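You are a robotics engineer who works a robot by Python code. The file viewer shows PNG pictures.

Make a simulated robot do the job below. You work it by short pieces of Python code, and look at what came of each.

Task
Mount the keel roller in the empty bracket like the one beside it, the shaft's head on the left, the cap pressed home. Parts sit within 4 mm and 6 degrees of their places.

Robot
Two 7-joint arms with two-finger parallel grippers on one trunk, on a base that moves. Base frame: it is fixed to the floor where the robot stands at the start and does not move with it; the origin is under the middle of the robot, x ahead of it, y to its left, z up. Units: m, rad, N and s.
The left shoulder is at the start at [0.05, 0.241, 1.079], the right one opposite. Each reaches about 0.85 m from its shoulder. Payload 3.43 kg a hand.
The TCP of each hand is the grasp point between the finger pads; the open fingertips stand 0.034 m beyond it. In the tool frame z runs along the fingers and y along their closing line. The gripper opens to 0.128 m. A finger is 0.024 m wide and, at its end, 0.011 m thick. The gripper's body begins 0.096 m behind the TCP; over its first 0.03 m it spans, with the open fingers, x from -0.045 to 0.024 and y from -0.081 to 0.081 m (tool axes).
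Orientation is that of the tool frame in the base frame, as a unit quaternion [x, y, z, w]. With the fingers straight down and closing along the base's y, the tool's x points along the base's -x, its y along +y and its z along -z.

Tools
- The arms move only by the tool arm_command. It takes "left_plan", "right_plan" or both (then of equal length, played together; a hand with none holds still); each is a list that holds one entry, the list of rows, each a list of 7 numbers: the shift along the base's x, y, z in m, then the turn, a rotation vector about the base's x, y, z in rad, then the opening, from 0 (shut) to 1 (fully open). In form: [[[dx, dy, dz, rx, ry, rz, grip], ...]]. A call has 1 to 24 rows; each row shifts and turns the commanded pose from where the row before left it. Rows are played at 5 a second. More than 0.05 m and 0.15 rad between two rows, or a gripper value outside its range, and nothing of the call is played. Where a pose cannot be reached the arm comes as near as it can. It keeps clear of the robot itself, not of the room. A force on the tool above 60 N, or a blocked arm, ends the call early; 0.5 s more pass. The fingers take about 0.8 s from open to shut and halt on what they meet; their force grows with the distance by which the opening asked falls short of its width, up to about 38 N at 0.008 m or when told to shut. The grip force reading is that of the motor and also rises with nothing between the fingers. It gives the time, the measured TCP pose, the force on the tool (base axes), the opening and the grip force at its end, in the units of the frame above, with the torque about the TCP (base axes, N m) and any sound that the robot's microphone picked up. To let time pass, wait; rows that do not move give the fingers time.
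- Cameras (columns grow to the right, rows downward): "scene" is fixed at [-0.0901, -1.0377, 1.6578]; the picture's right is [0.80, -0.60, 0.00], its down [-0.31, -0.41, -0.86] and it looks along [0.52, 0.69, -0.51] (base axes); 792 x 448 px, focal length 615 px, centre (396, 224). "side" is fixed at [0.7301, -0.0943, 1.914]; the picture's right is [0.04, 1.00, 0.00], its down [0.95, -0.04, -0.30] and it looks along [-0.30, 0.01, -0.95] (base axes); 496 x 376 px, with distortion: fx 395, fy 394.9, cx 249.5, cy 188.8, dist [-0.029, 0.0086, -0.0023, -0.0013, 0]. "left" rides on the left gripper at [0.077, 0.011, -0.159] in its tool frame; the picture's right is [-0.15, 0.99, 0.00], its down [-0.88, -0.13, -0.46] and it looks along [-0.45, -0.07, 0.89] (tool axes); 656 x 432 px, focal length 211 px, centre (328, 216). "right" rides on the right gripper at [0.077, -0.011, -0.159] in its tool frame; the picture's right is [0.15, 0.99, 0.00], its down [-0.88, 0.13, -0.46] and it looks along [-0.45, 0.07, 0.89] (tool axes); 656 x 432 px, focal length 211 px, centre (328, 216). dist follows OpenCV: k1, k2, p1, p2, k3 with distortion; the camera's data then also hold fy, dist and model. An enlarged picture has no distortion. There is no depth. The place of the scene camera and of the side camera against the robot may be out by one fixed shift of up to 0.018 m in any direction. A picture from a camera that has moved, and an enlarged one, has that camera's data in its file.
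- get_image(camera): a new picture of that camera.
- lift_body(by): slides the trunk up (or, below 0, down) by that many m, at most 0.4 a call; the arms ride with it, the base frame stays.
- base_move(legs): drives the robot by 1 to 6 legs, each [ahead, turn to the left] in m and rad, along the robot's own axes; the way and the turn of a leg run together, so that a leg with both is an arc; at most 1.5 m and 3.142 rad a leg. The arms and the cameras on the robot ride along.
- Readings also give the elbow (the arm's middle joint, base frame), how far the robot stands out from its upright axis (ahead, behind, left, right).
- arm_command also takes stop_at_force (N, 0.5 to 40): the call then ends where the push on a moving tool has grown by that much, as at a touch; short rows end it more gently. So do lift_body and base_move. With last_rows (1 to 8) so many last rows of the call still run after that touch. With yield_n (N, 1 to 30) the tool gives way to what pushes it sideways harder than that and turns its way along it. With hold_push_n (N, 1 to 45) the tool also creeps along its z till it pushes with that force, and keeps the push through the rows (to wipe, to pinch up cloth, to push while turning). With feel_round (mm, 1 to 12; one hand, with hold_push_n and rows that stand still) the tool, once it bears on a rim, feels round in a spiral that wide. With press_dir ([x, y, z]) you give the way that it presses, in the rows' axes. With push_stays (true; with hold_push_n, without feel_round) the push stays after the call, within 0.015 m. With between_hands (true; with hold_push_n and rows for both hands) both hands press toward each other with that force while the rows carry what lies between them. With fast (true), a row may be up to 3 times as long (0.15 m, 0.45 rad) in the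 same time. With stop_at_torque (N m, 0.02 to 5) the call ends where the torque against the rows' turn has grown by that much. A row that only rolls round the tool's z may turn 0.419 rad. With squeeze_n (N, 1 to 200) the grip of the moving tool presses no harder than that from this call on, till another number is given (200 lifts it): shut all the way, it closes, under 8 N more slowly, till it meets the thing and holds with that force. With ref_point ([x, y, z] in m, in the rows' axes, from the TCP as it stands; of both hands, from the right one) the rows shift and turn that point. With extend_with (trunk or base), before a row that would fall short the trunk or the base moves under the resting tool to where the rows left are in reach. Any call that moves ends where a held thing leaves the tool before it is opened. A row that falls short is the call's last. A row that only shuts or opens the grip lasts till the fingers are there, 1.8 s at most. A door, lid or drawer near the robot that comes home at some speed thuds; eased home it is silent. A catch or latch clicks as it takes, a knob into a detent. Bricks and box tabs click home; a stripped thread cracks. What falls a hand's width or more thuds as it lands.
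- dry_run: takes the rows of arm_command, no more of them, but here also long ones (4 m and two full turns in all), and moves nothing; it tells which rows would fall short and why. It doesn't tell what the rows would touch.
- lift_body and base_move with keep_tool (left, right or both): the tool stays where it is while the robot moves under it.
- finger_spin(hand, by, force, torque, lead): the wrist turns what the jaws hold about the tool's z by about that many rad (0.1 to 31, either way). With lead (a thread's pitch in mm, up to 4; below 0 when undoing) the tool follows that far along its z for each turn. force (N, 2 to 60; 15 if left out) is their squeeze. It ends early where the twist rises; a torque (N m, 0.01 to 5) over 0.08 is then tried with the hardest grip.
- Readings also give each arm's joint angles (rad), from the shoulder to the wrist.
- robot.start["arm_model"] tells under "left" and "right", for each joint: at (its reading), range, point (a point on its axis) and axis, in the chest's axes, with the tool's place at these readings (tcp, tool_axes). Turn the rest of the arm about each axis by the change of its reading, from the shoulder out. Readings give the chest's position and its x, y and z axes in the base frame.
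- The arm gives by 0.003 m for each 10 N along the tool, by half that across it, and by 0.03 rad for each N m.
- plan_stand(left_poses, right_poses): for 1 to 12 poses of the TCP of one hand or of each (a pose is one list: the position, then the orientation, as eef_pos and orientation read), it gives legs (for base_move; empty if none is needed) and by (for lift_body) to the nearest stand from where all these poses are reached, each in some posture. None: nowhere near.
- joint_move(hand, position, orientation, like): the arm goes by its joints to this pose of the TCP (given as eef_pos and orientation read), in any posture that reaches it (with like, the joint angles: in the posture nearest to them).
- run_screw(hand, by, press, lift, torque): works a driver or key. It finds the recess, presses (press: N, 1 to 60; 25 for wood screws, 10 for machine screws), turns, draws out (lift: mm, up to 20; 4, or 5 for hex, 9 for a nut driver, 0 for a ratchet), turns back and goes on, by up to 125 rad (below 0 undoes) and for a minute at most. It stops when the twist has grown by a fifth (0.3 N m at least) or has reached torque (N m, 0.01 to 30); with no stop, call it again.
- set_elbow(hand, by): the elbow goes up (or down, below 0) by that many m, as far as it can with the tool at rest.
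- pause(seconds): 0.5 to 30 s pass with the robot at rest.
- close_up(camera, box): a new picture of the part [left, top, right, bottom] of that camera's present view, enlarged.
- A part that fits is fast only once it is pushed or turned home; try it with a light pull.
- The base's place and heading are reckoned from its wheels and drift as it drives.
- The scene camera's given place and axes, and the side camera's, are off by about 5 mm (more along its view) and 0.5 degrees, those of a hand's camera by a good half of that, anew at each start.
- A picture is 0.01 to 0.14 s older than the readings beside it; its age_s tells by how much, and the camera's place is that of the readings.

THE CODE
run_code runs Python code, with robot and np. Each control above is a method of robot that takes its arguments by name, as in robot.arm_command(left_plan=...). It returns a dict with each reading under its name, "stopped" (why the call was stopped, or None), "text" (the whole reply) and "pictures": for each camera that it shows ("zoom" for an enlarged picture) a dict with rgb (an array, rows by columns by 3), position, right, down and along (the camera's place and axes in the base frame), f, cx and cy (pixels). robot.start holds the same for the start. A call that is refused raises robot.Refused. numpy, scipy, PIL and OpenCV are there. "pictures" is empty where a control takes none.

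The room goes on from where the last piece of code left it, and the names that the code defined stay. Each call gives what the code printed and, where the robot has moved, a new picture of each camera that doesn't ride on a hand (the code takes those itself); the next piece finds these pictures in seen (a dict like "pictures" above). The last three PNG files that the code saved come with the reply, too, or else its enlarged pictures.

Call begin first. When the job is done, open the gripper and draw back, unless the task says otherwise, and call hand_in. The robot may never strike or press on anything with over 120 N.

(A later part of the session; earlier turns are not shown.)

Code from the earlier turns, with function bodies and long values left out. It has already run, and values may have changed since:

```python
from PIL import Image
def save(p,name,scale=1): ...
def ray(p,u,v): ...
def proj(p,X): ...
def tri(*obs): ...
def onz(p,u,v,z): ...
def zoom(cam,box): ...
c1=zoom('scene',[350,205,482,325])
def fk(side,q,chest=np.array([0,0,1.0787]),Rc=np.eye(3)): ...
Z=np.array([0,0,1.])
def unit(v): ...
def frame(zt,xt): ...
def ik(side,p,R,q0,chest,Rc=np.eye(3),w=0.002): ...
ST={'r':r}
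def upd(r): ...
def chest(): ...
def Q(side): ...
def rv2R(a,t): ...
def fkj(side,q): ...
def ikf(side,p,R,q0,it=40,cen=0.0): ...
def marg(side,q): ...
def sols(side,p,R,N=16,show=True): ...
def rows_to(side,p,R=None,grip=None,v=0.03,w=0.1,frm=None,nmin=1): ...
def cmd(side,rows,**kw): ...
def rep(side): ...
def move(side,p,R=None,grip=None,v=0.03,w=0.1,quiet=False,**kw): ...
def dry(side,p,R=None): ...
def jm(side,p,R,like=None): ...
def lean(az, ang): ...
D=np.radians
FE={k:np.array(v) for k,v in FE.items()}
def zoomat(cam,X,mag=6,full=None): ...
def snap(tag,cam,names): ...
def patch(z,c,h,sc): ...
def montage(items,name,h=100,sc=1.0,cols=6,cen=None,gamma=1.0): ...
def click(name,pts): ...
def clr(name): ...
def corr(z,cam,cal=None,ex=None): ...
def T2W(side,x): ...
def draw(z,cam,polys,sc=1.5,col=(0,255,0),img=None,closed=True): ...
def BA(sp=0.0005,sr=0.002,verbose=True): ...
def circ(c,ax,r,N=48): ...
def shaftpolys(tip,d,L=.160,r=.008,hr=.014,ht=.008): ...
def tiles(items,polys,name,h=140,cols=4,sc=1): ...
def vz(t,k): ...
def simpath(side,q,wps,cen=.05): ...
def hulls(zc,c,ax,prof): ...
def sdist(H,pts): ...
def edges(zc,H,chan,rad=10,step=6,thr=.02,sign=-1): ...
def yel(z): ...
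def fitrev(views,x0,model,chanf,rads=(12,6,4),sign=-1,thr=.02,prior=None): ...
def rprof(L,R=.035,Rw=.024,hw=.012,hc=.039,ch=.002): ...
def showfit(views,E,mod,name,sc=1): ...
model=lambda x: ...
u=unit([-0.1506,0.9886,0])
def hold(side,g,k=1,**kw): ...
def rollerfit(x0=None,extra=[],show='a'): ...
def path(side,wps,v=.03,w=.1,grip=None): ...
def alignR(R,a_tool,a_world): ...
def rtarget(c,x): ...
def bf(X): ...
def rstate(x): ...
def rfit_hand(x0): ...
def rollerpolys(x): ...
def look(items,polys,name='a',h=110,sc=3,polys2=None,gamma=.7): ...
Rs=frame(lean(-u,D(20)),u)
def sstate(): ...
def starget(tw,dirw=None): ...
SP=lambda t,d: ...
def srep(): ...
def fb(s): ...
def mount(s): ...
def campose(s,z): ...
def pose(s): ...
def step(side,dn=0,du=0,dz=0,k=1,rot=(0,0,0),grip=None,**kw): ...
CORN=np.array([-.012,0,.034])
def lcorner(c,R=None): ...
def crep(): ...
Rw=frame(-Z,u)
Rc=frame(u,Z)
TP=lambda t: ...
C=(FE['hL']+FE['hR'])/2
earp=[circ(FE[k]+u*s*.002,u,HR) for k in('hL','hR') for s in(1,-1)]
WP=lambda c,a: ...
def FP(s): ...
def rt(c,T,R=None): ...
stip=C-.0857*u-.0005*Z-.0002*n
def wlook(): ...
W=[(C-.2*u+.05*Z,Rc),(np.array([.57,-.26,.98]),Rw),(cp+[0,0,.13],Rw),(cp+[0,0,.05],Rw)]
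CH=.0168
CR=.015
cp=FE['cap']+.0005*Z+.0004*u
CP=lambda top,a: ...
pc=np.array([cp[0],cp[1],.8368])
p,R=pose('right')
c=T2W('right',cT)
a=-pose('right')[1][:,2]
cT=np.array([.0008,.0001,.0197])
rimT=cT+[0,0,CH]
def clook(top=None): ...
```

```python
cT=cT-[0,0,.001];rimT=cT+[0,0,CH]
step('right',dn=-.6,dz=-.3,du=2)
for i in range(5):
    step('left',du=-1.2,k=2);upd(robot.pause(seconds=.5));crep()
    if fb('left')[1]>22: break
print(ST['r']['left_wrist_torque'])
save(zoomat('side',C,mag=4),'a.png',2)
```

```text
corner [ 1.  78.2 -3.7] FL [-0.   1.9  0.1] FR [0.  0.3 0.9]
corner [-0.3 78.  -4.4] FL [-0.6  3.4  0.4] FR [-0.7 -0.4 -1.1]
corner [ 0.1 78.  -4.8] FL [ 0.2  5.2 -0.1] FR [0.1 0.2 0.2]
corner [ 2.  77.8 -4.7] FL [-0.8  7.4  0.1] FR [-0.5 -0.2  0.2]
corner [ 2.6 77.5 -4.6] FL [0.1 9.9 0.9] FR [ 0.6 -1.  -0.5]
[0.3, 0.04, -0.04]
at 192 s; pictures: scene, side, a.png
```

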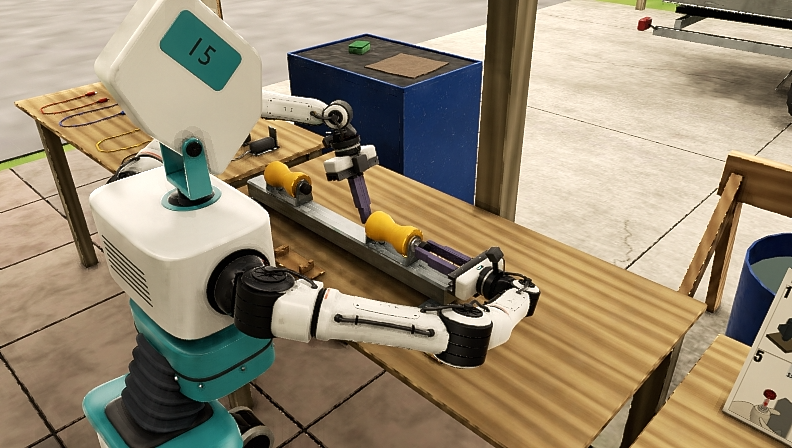

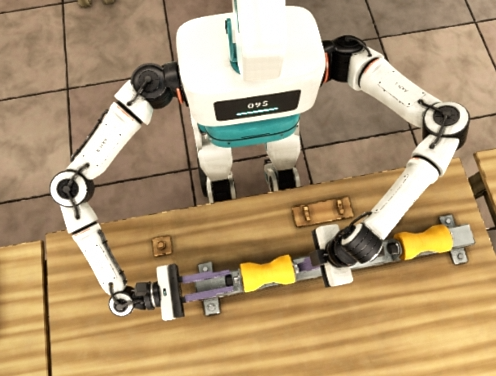

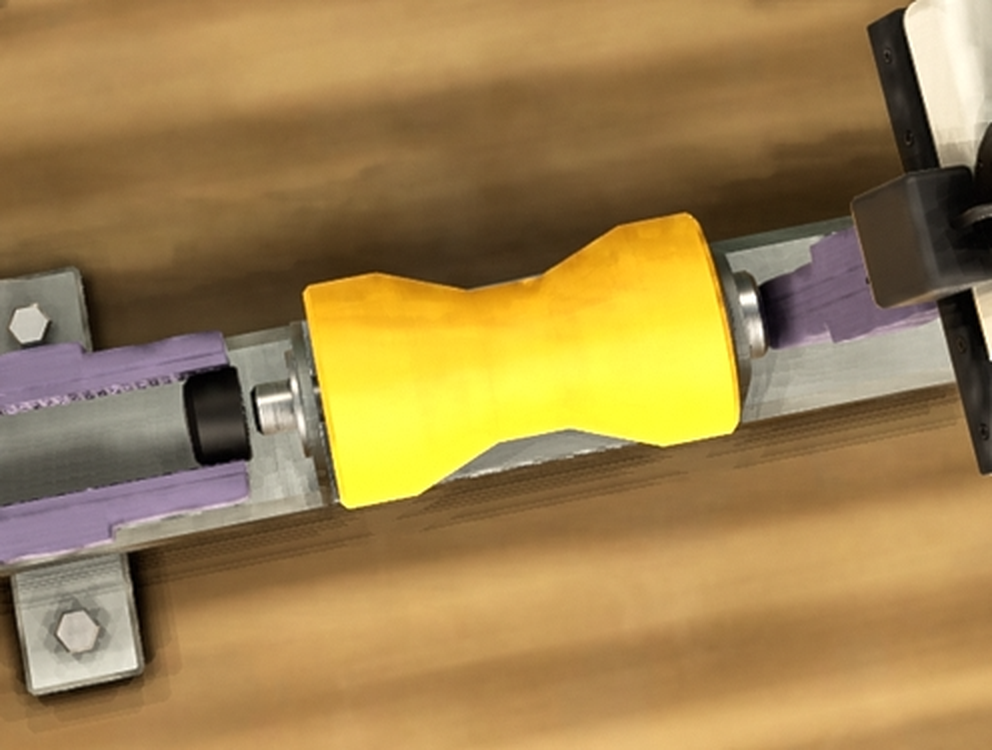

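```python
def caprep(): print('rim',bf(T2W('right',rimT)),'FR',fb('right'),'T',ST['r']['right_wrist_torque'],'| corner',bf(T2W('left',CORN)),'FL',fb('left'),[l for l in ST['r']['text'].split('\n') if 'sound' in l or 'click' in l or 'heard' in l])
caprep()
r=step('right',du=12,k=16,stop_at_force=7);print(r['text']);upd(robot.pause(seconds=.5));caprep();clook()
```

```text
rim [ -0.  -88.5  -0.4] FR [ 0.6 -1.  -0.5] T [0.01, -0.03, 0.05] | corner [ 2.6 77.5 -4.6] FL [0.1 9.9 0.9] []
time: 195.5
left_eef_pos: [0.6309, 0.044, 0.9333]
left_orientation: [0.64, 0.751, -0.105, 0.127]
left_wrist_force: [-2.1, 10.9, 0.6]
left_wrist_torque: [0.28, 0.06, 0.0]
left_width: 0.0002
left_grasp_force: 29.4
left_joint angles: [1.981, 0.461, -1.937, 1.45, -0.979, 1.189, 2.452]
left_elbow: [0.3908, 0.3162, 1.1831]
right_eef_pos: [0.662, -0.1667, 0.9076]
right_orientation: [0.463, 0.537, 0.462, -0.533]
right_wrist_force: [0.0, -1.8, -2.0]
right_wrist_torque: [-0.1, 0.04, -0.01]
right_width: 0.0285
right_grasp_force: 37.8
right_joint angles: [1.316, 0.862, -1.712, 1.194, 0.084, 1.264, -1.963]
right_elbow: [0.4355, -0.5121, 1.0214]
right joints allow a turn about the tool's z of: [5.236, -1.222]
trunk travel left (down, up): [-0.247, 0.154]
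robot x, y, heading: [0.123, -0.0819, 0.126]
stands out: [0.591, 0.28, 0.434, 0.525]
chest position: [0.1228, -0.082, 1.0775]
chest axes: [[0.9922, 0.1249, -0.0001], [-0.1249, 0.9922, -0.0009], [0.0, 0.0009, 1.0]]
rim [  0.6 -78.3  -1.1] FR [ 0.5 -2.5 -3.7] T [-0.11, 0.0, 0.01] | corner [ 2.7 77.4 -4.8] FL [ 0.6 10.2  1.1] []
at 196 s; pictures: scene, side, a.png, b.png, c.png
```

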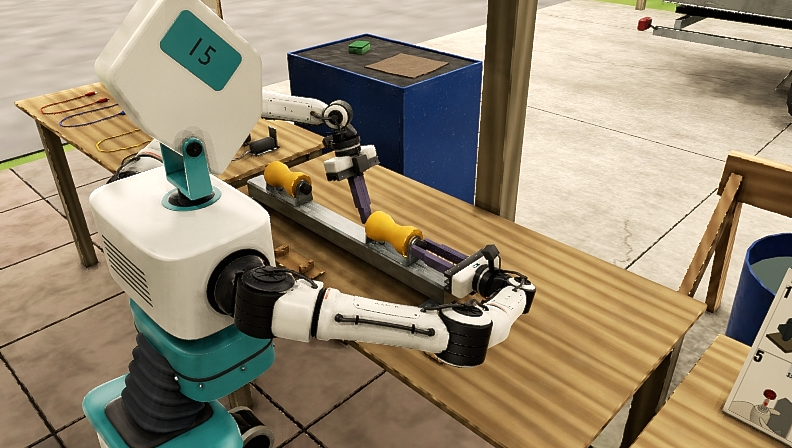

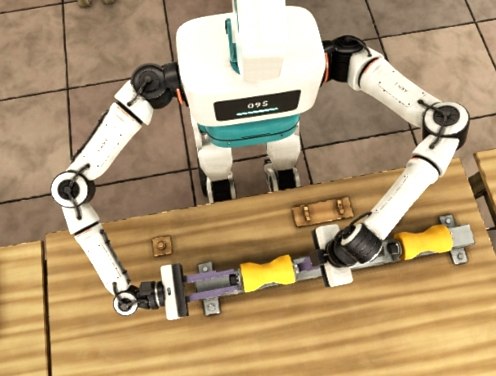

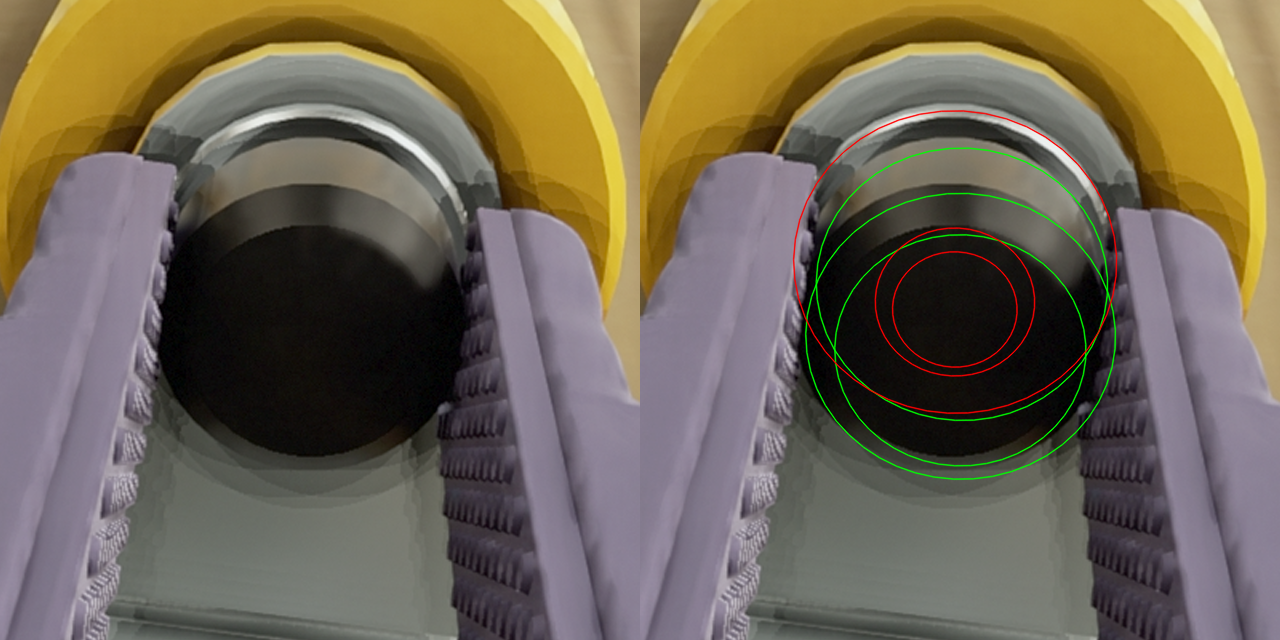

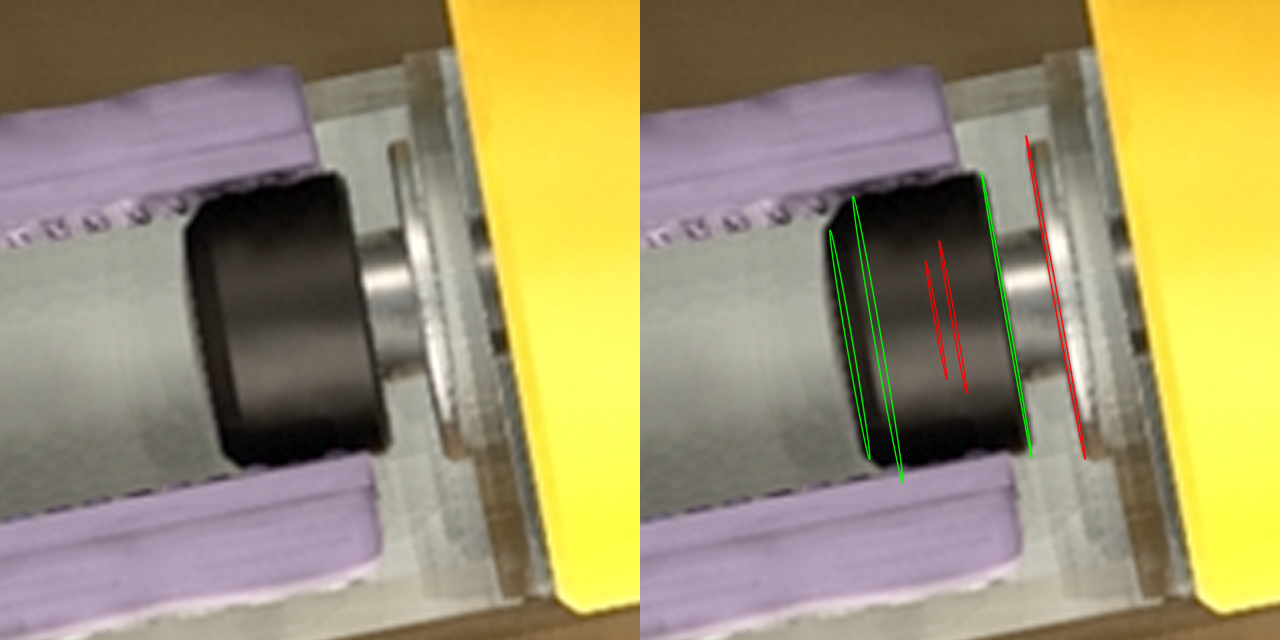

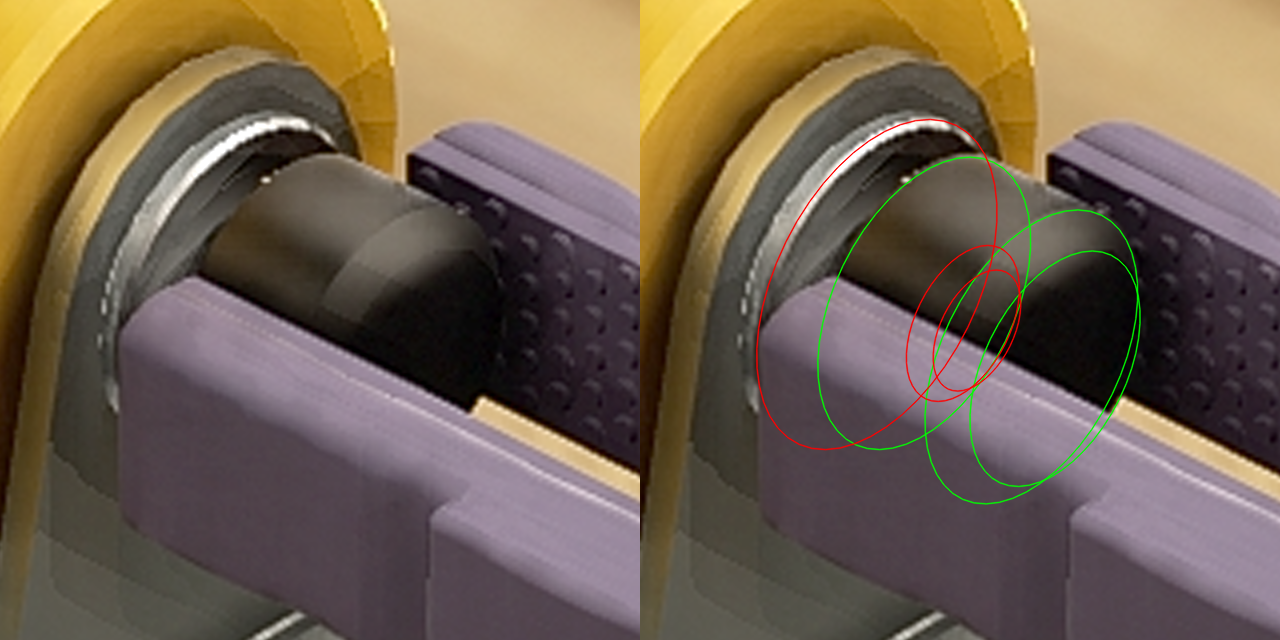

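```python
step('right',dz=-.8);upd(robot.pause(seconds=.5));caprep()
step('left',du=-7,dn=-.5,dz=1,k=7);upd(robot.pause(seconds=.5));caprep()
for i in range(8):
    r=step('right',du=1.5,k=2);caprep();upd(robot.pause(seconds=.5));caprep()
    if -fb('right')[1]>fb('left')[1]-3: break
clook()
```

```text
rim [  1.1 -77.4  -0.6] FR [-0.2 -1.5 -2.3] T [-0.07, -0.05, 0.02] | corner [ 2.7 77.4 -4.8] FL [ 1.1 10.8 -0.3] []
rim [  0.8 -76.9  -0.4] FR [ 0.4 -0.6 -1.1] T [-0.03, 0.0, 0.01] | corner [ 3.  77.5 -5.3] FL [ 0.2 22.1 -0.1] []
rim [ -0.2 -75.3  -0.3] FR [-0.5  0.7 -1.8] T [-0.02, 0.04, 0.07] | corner [ 3.  77.6 -5.3] FL [ 0.3 22.2 -0.5] []
rim [ -0.  -75.5  -0.3] FR [-0.7  0.1 -1.7] T [0.02, -0.02, 0.04] | corner [ 3.  77.6 -5.3] FL [ 0.6 22.6 -0.4] []
rim [  0.3 -75.2  -0.1] FR [-1.1 -0.6 -0.1] T [-0.04, 0.0, 0.02] | corner [ 3.  77.6 -5.3] FL [ 0.8 22.5  0.2] []
rim [  0.2 -75.2   0. ] FR [-0.6 -0.1 -0.4] T [0.0, -0.03, -0.03] | corner [ 3.  77.5 -5.3] FL [ 0.2 22.4  0.2] []
rim [  0.1 -74.9  -0.6] FR [-1.1 -1.  -1. ] T [-0.02, -0.01, 0.0] | corner [ 3.  77.5 -5.3] FL [-0.1 23.6  0.1] []
rim [  0.  -74.8  -0.5] FR [-0.4 -0.4 -0.4] T [0.0, 0.0, 0.01] | corner [ 2.9 77.5 -5.3] FL [-0.2 22.   0.1] []
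rim [  0.3 -75.1  -0.9] FR [-2.1 -4.2 -0.1] T [0.0, 0.01, 0.07] | corner [ 3.  77.5 -5.3] FL [ 0.5 23.  -0.4] []
rim [  0.4 -75.1  -0.9] FR [-2.1 -3.5 -0.5] T [-0.01, -0.01, 0.05] | corner [ 3.  77.5 -5.3] FL [-0.1 22.5 -0.6] []
rim [  0.4 -75.   -1. ] FR [-2.5 -8.7  0.1] T [-0.03, -0.03, 0.06] | corner [ 2.7 77.5 -4.9] FL [ 0.1 23.7  0.8] []
rim [  0.4 -75.   -1. ] FR [-2.  -8.  -0.3] T [0.0, 0.0, 0.05] | corner [ 2.7 77.5 -4.9] FL [ 0.6 23.  -0.9] []
rim [  0.4 -75.   -1. ] FR [-1.6 -8.1 -1.9] T [0.0, 0.01, 0.07] | corner [ 2.7 77.5 -4.9] FL [ 0.2 22.8 -0.1] []
rim [  0.3 -74.1  -1.3] FR [-1.8 -7.3 -1.2] T [0.0, 0.0, 0.07] | corner [ 2.7 77.5 -4.9] FL [ 0.3 23.2 -0.3] []
rim [  0.2 -74.8  -1.4] FR [ -1.1 -11.7  -0.2] T [0.06, 0.04, 0.12] | corner [ 2.6 77.5 -4.9] FL [ 0.1 23.7  0.4] ['heard: snap']
rim [  0.1 -74.8  -1.4] FR [ -1.3 -11.5  -0.2] T [0.07, 0.04, 0.1] | corner [ 2.6 77.5 -4.9] FL [-0.2 23.6 -0.3] []
rim [  0.2 -74.8  -1.4] FR [ -1.5 -14.5   0.5] T [0.11, 0.05, 0.15] | corner [ 2.6 77.5 -4.9] FL [-0.7 24.3  0.5] []
rim [  0.2 -74.8  -1.4] FR [ -1.4 -14.6  -0.3] T [0.09, -0.02, 0.12] | corner [ 2.6 77.5 -4.9] FL [ 0.6 23.9 -0.3] []
at 208 s; pictures: scene, side, a.png, b.png, c.png
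```

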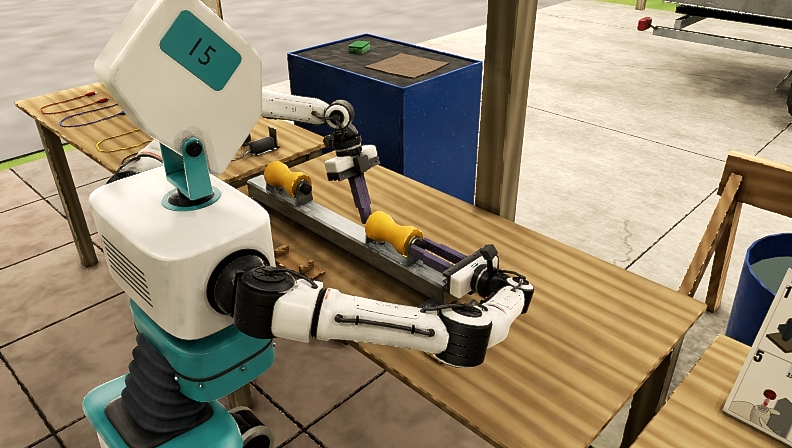

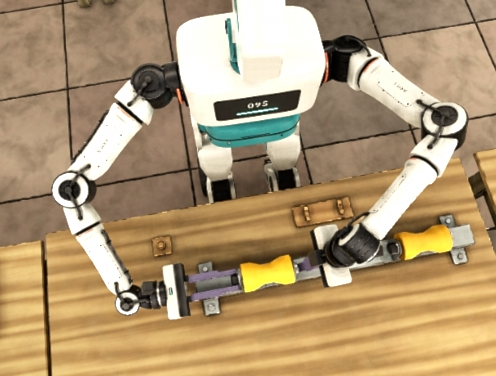

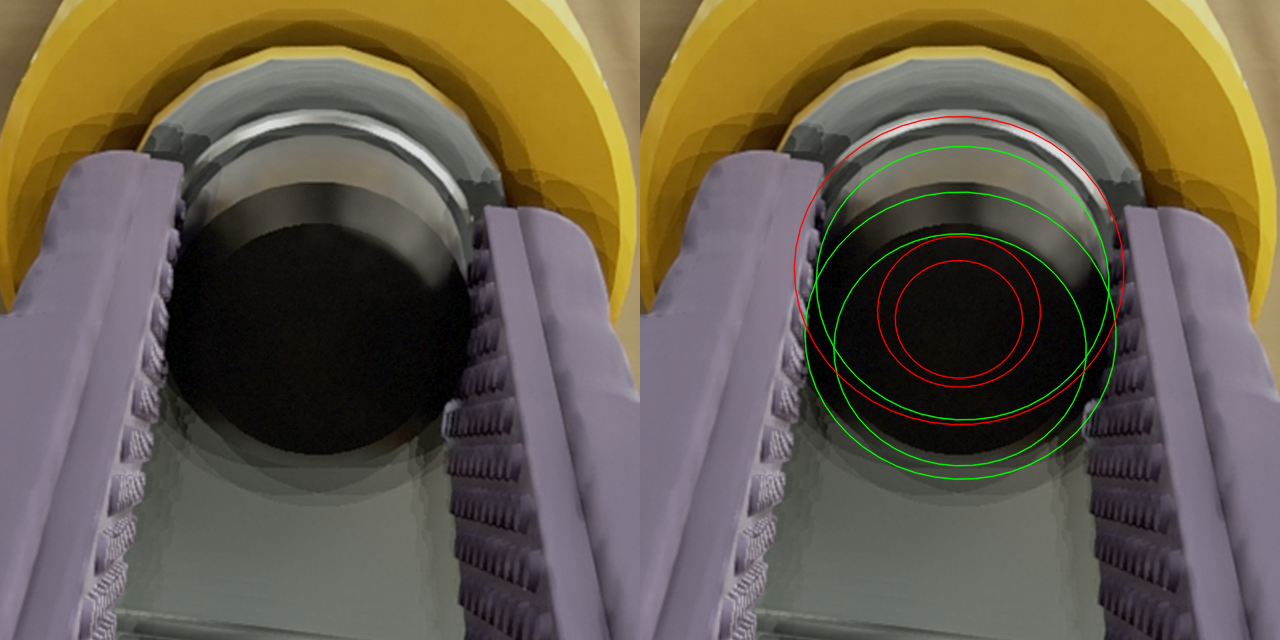

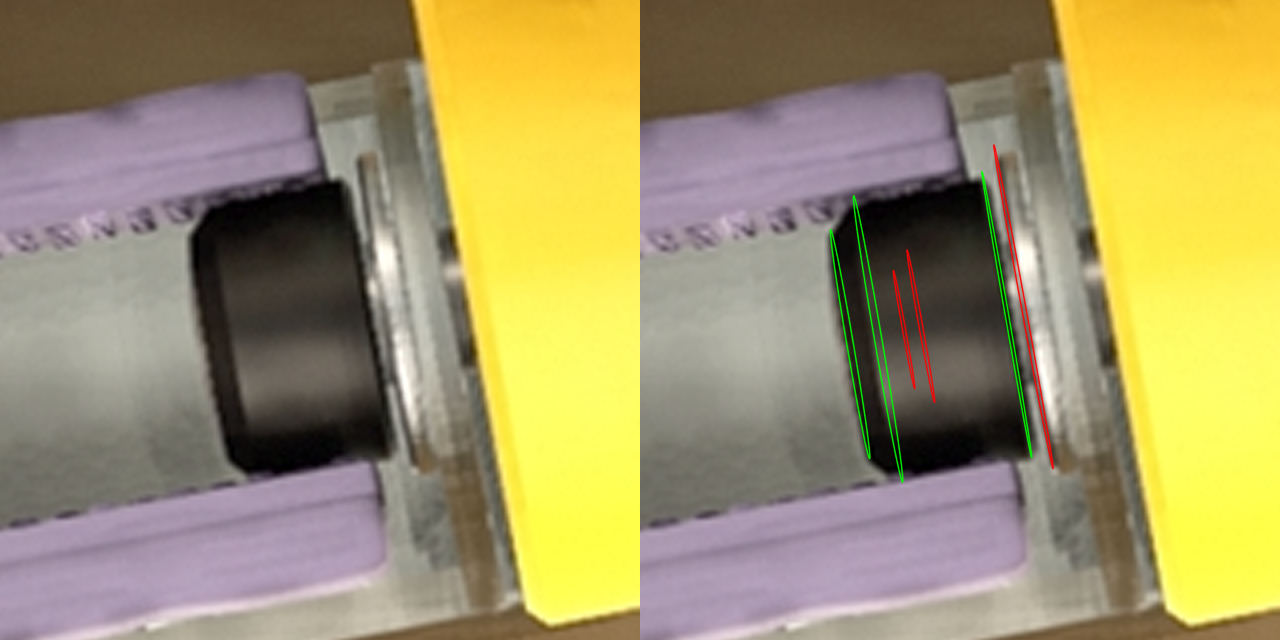

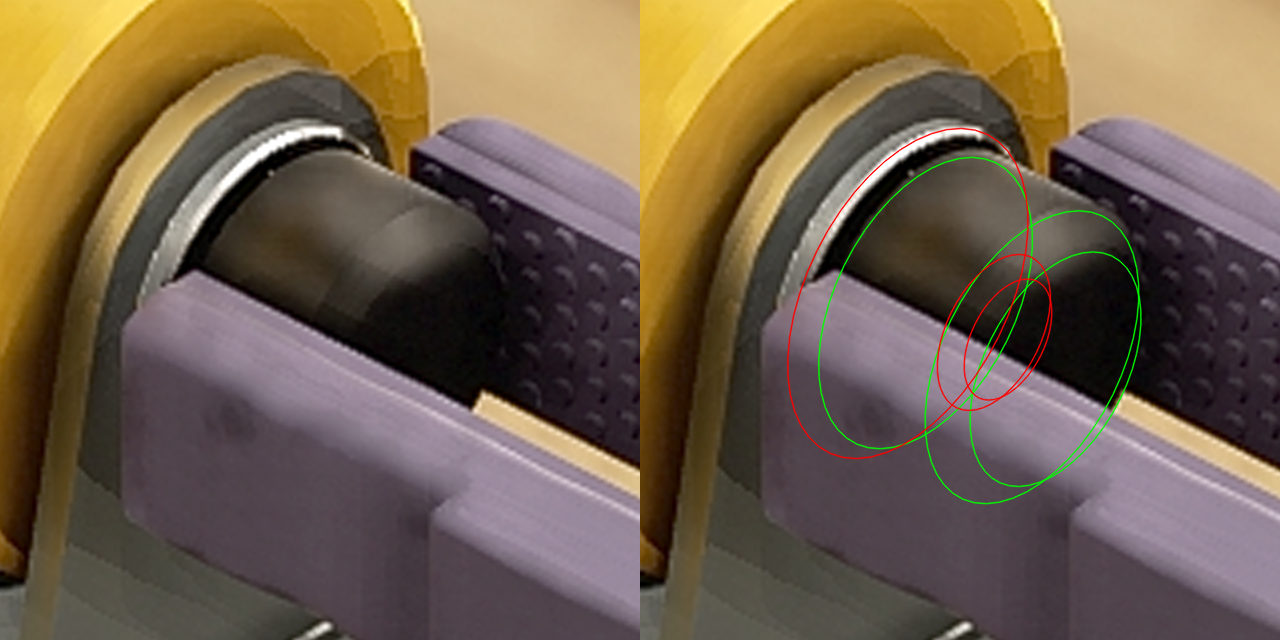

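```python
step('left',du=-5,k=5);upd(robot.pause(seconds=.5));caprep()
for i in range(3):
    r=step('right',du=1.6,k=2);caprep()
za=zoomat('side',stip)
step('right',du=-10.5,k=8);upd(robot.pause(seconds=.5));caprep()
step('left',du=17,k=8);upd(robot.pause(seconds=.5));caprep()
for i in range(6):
    r=step('right',du=-1.2,k=2);upd(robot.pause(seconds=.5));caprep()
    if fb('right')[1]>5: break
zb=zoomat('side',stip)
Image.fromarray(np.hstack([za['rgb'],zb['rgb']])).resize((1488,563),Image.LANCZOS).save('a.png')
```

```text
rim [  0.1 -74.8  -1.4] FR [ -1.9 -14.9   0. ] T [0.07, 0.01, 0.13] | corner [ 3.1 77.8 -5.7] FL [-1.3 34.   0.9] []
rim [  0.2 -74.8  -1.5] FR [ -2.  -17.8   0.2] T [0.08, 0.05, 0.17] | corner [ 3.2 77.8 -5.7] FL [-1.1 34.1  0.2] []
rim [  0.2 -74.8  -1.5] FR [ -3.  -19.4   0. ] T [0.06, 0.03, 0.17] | corner [ 3.2 77.8 -5.8] FL [-0.7 34.2 -0.2] []
rim [  0.5 -74.5  -1.4] FR [ -3.6 -21.4   0.7] T [0.07, 0.02, 0.18] | corner [ 4.1 77.4 -5.3] FL [-0.4 35.2  1.5] []
rim [  0.4 -74.6  -1.4] FR [-2.3 -6.8 -1.2] T [0.04, 0.01, -0.01] | corner [ 3.6 78.  -5.7] FL [-0.6 33.   0.3] []
rim [  0.2 -74.7  -1.1] FR [-0.7 -3.9 -0.5] T [-0.02, -0.02, 0.01] | corner [ 2.2 78.1 -3.7] FL [0.1 5.  1.2] []
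rim [  0.2 -74.8  -1.1] FR [-2.6 -2.3 -0.3] T [-0.03, -0.01, 0.01] | corner [ 1.9 78.1 -3.8] FL [-0.5  4.8  0.1] []
rim [  0.2 -74.7  -1.1] FR [-1.3 -0.4 -1.3] T [-0.04, 0.0, -0.01] | corner [ 2.1 78.1 -3.8] FL [0.9 4.8 0.1] []
rim [  0.2 -74.8  -1.1] FR [-0.3  2.4 -0.4] T [-0.03, 0.03, 0.0] | corner [ 1.6 78.1 -4. ] FL [-0.2  3.4  0.1] []
rim [  0.1 -74.7  -1.1] FR [ 0.9  5.2 -0.8] T [-0.02, -0.01, -0.09] | corner [ 1.7 78.1 -4. ] FL [-0.5  2.8 -0.1] []
at 221 s; pictures: scene, side, a.png
```

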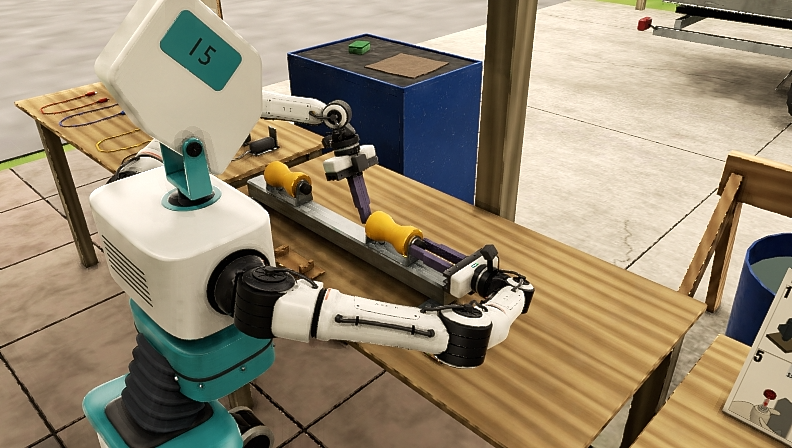

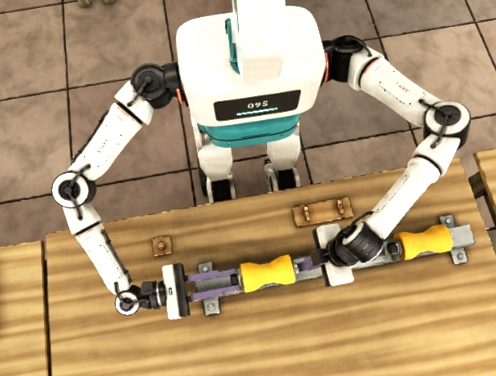

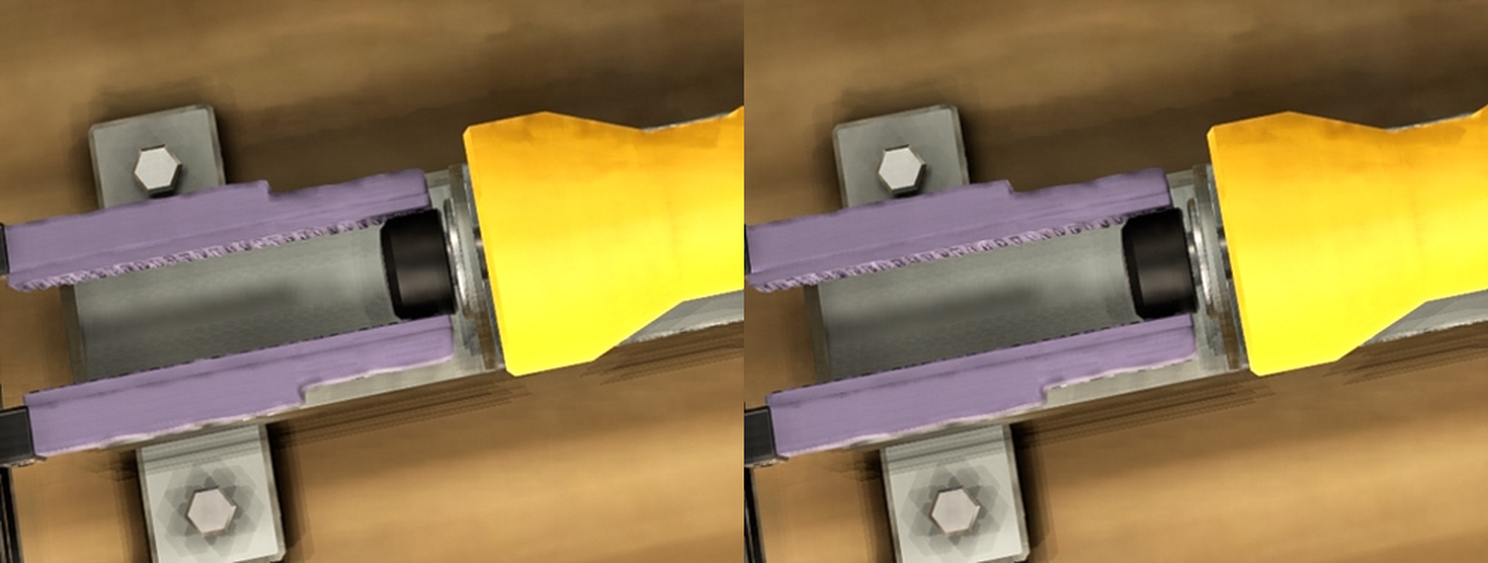

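```python
step('right',du=2,k=2);hold('right',.26);hold('right',.4)
step('right',du=-60,k=6);move('right',C-.24*u+.12*Z,frame(lean(u,D(60)),Z),grip=1.)
step('left',du=25,k=5);move('left',pose('left')[0]+.10*Z,Rs,grip=1.)
# matching views of the new and the example assembly with the left camera
Rv=frame(-Z,u);ims=[]
exC=C+.405*u
for X in (C-.075*u,C+.072*u,exC-.075*u,exC+.072*u):
    move('left',X-.077*u+.11*Z,Rv,quiet=True);upd(robot.pause(seconds=.5));z=zoomat('left',X,mag=5);ims.append(z)
Image.fromarray(np.vstack([np.hstack([ims[0]['rgb'],ims[1]['rgb']]),np.hstack([ims[2]['rgb'],ims[3]['rgb']])])).save('a.png')
```

```text
right t 222.1 p [ 0.6625 -0.1645  0.908 ] z [-0.1451  0.9894 -0.0035] x [-0.0044  0.0029  1.    ] F [-0.6, -0.3, 0.6] T [0.0, 0.0, 0.0] w 0.0335 g 0.1 q [ 1.34  0.86 -1.74  1.2   0.11  1.25 -1.98]
right t 222.9 p [ 0.662  -0.1644  0.908 ] z [-0.1441  0.9896 -0.0037] x [-0.0034  0.0032  1.    ] F [0.1, 0.2, 0.5] T [0.0, -0.02, 0.03] w 0.0513 g 0.0 q [ 1.34  0.86 -1.74  1.2   0.11  1.25 -1.97]
right t 226.1 p [ 0.6803 -0.2928  1.0301] z [-0.1351  0.8531 -0.5039] x [-0.0721  0.4988  0.8637] F [0.3, -0.1, 0.2] T [-0.01, -0.02, 0.02] w 0.1281 g 0.0 q [ 1.86  0.97 -1.83  1.08 -0.38  1.55 -1.49]
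left t 228.8 p [0.6263 0.0677 1.0362] z [ 0.0498 -0.3379 -0.9399] x [-0.1424  0.929  -0.3415] F [0.5, -0.7, 1.3] T [-0.02, 0.01, -0.02] w 0.128 g 0.1 q [ 2.1   0.49 -1.84  1.33 -0.88  1.42  2.4 ]
  off by [-0.0143  0.0894  0.0048] 0.11139632653400722
at 237 s; pictures: scene, side, a.png
```

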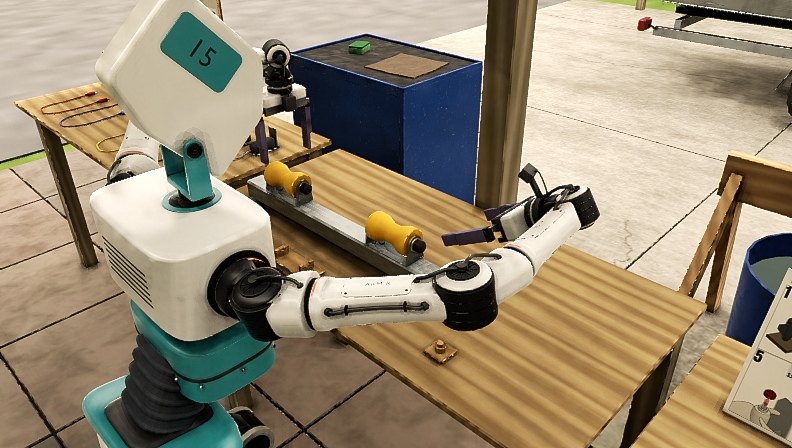

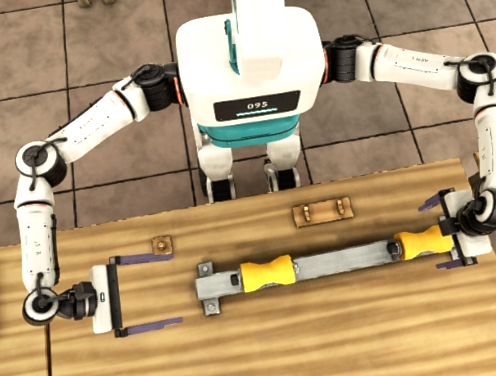

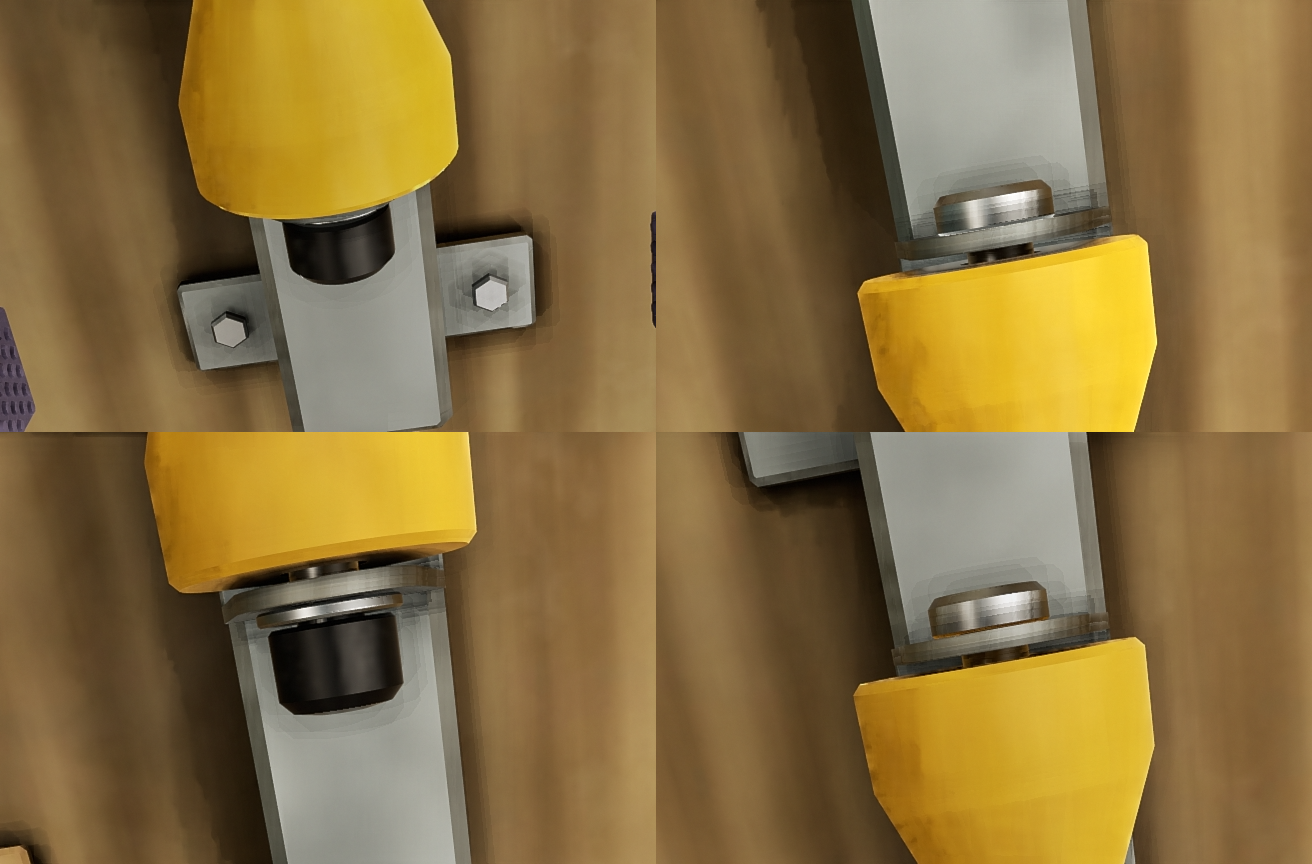

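```python
move('left',np.array([.50,.33,1.10]),frame(lean(-u,D(10)),u))
move('right',np.array([.62,-.40,1.10]),frame(lean(u,D(45)),Z))
upd(robot.pause(seconds=2))
# measure cap end against the ear, new and example
z=zoomat('side',C,mag=5);save(z,'a.png',2)
zc=corr(ims[2],'left')
for nm,px in (('ex ear outer',(335,592-432)),('ex cap rim',(335,624-432)),('ex cap end',(340,710-432))): print(nm,bf(onz(zc,*px,C[2]+.008)))
save(zoom('scene',[245,140,470,320]),'b.png',1.5)
look([('side',stip)],CP(C-.0916*u-.0005*Z,-u),'c',h=80,sc=4,gamma=.8,polys2=earp)
```

```text
left t 238.4 p [0.4983 0.3286 1.0984] z [ 0.0291 -0.1747 -0.9842] x [-0.1533  0.9722 -0.1771] F [0.0, 0.6, 0.1] T [0.0, 0.03, -0.01] w 0.128 g 0.1 q [ 2.49  1.03 -2.04  1.46 -0.99  1.88  2.07]
right t 239.8 p [ 0.6192 -0.4005  1.0994] z [-0.1064  0.7005 -0.7057] x [-0.1039  0.698   0.7085] F [0.0, 0.5, 0.0] T [-0.01, 0.04, -0.03] w 0.1281 g 0.1 q [ 2.19  1.12 -1.86  1.1  -0.63  1.87 -1.36]
ex ear outer [  3.1 340.    8. ]
ex cap rim [  2.1 333.8   8. ]
ex cap end [  0.4 316.3   8. ]
at 242 s; pictures: scene, side, a.png, b.png, c.png
```

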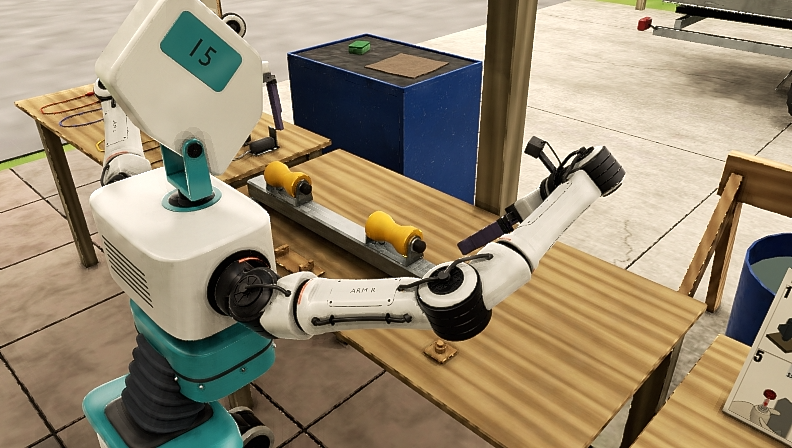

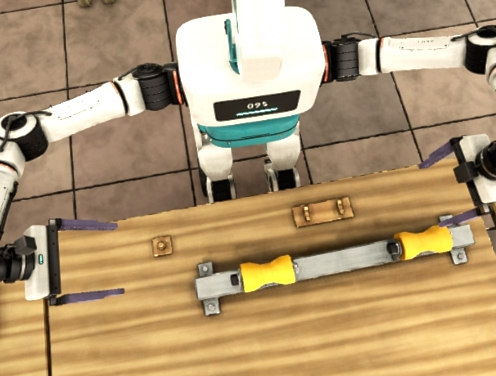

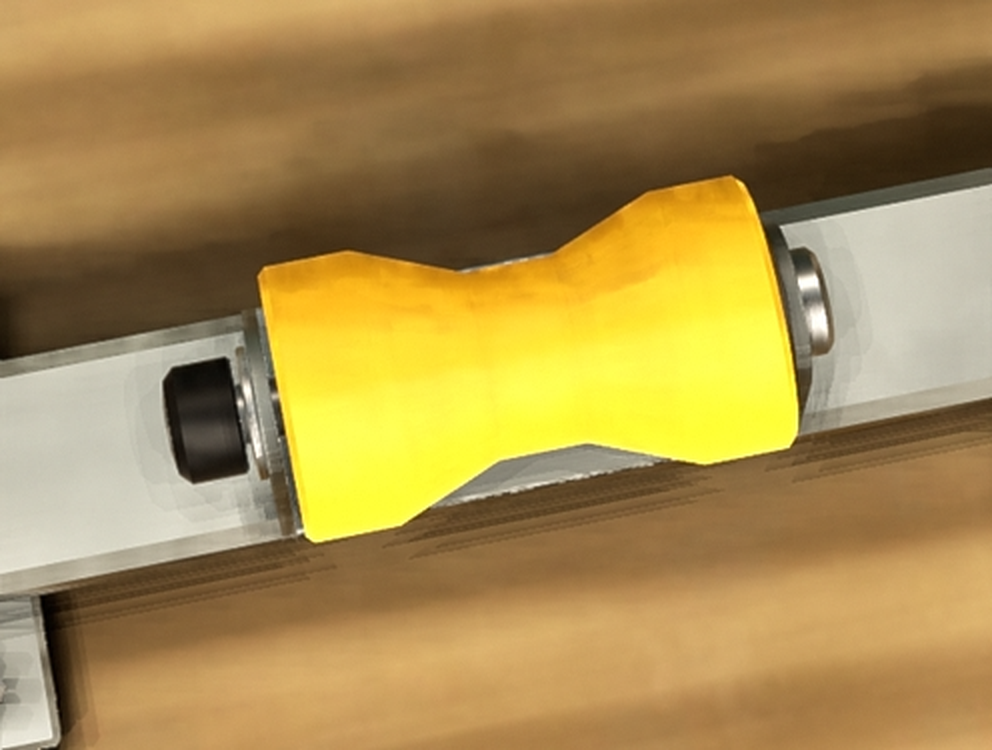

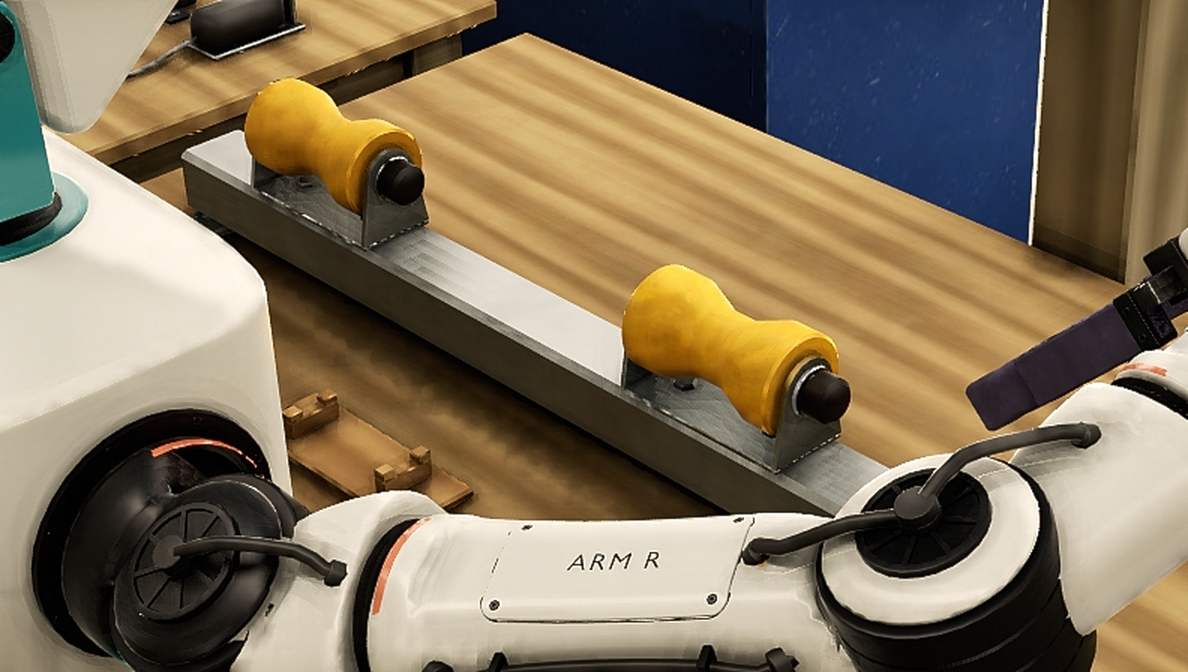

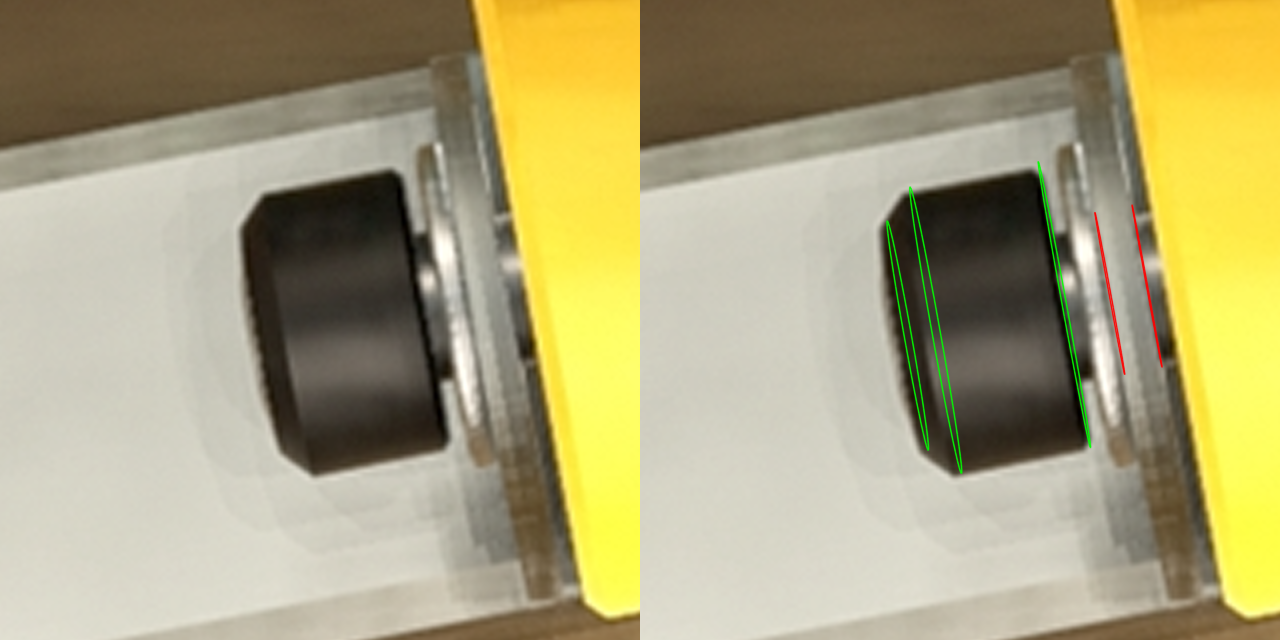

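Request:
hand_in()

```text
Handed in.
```

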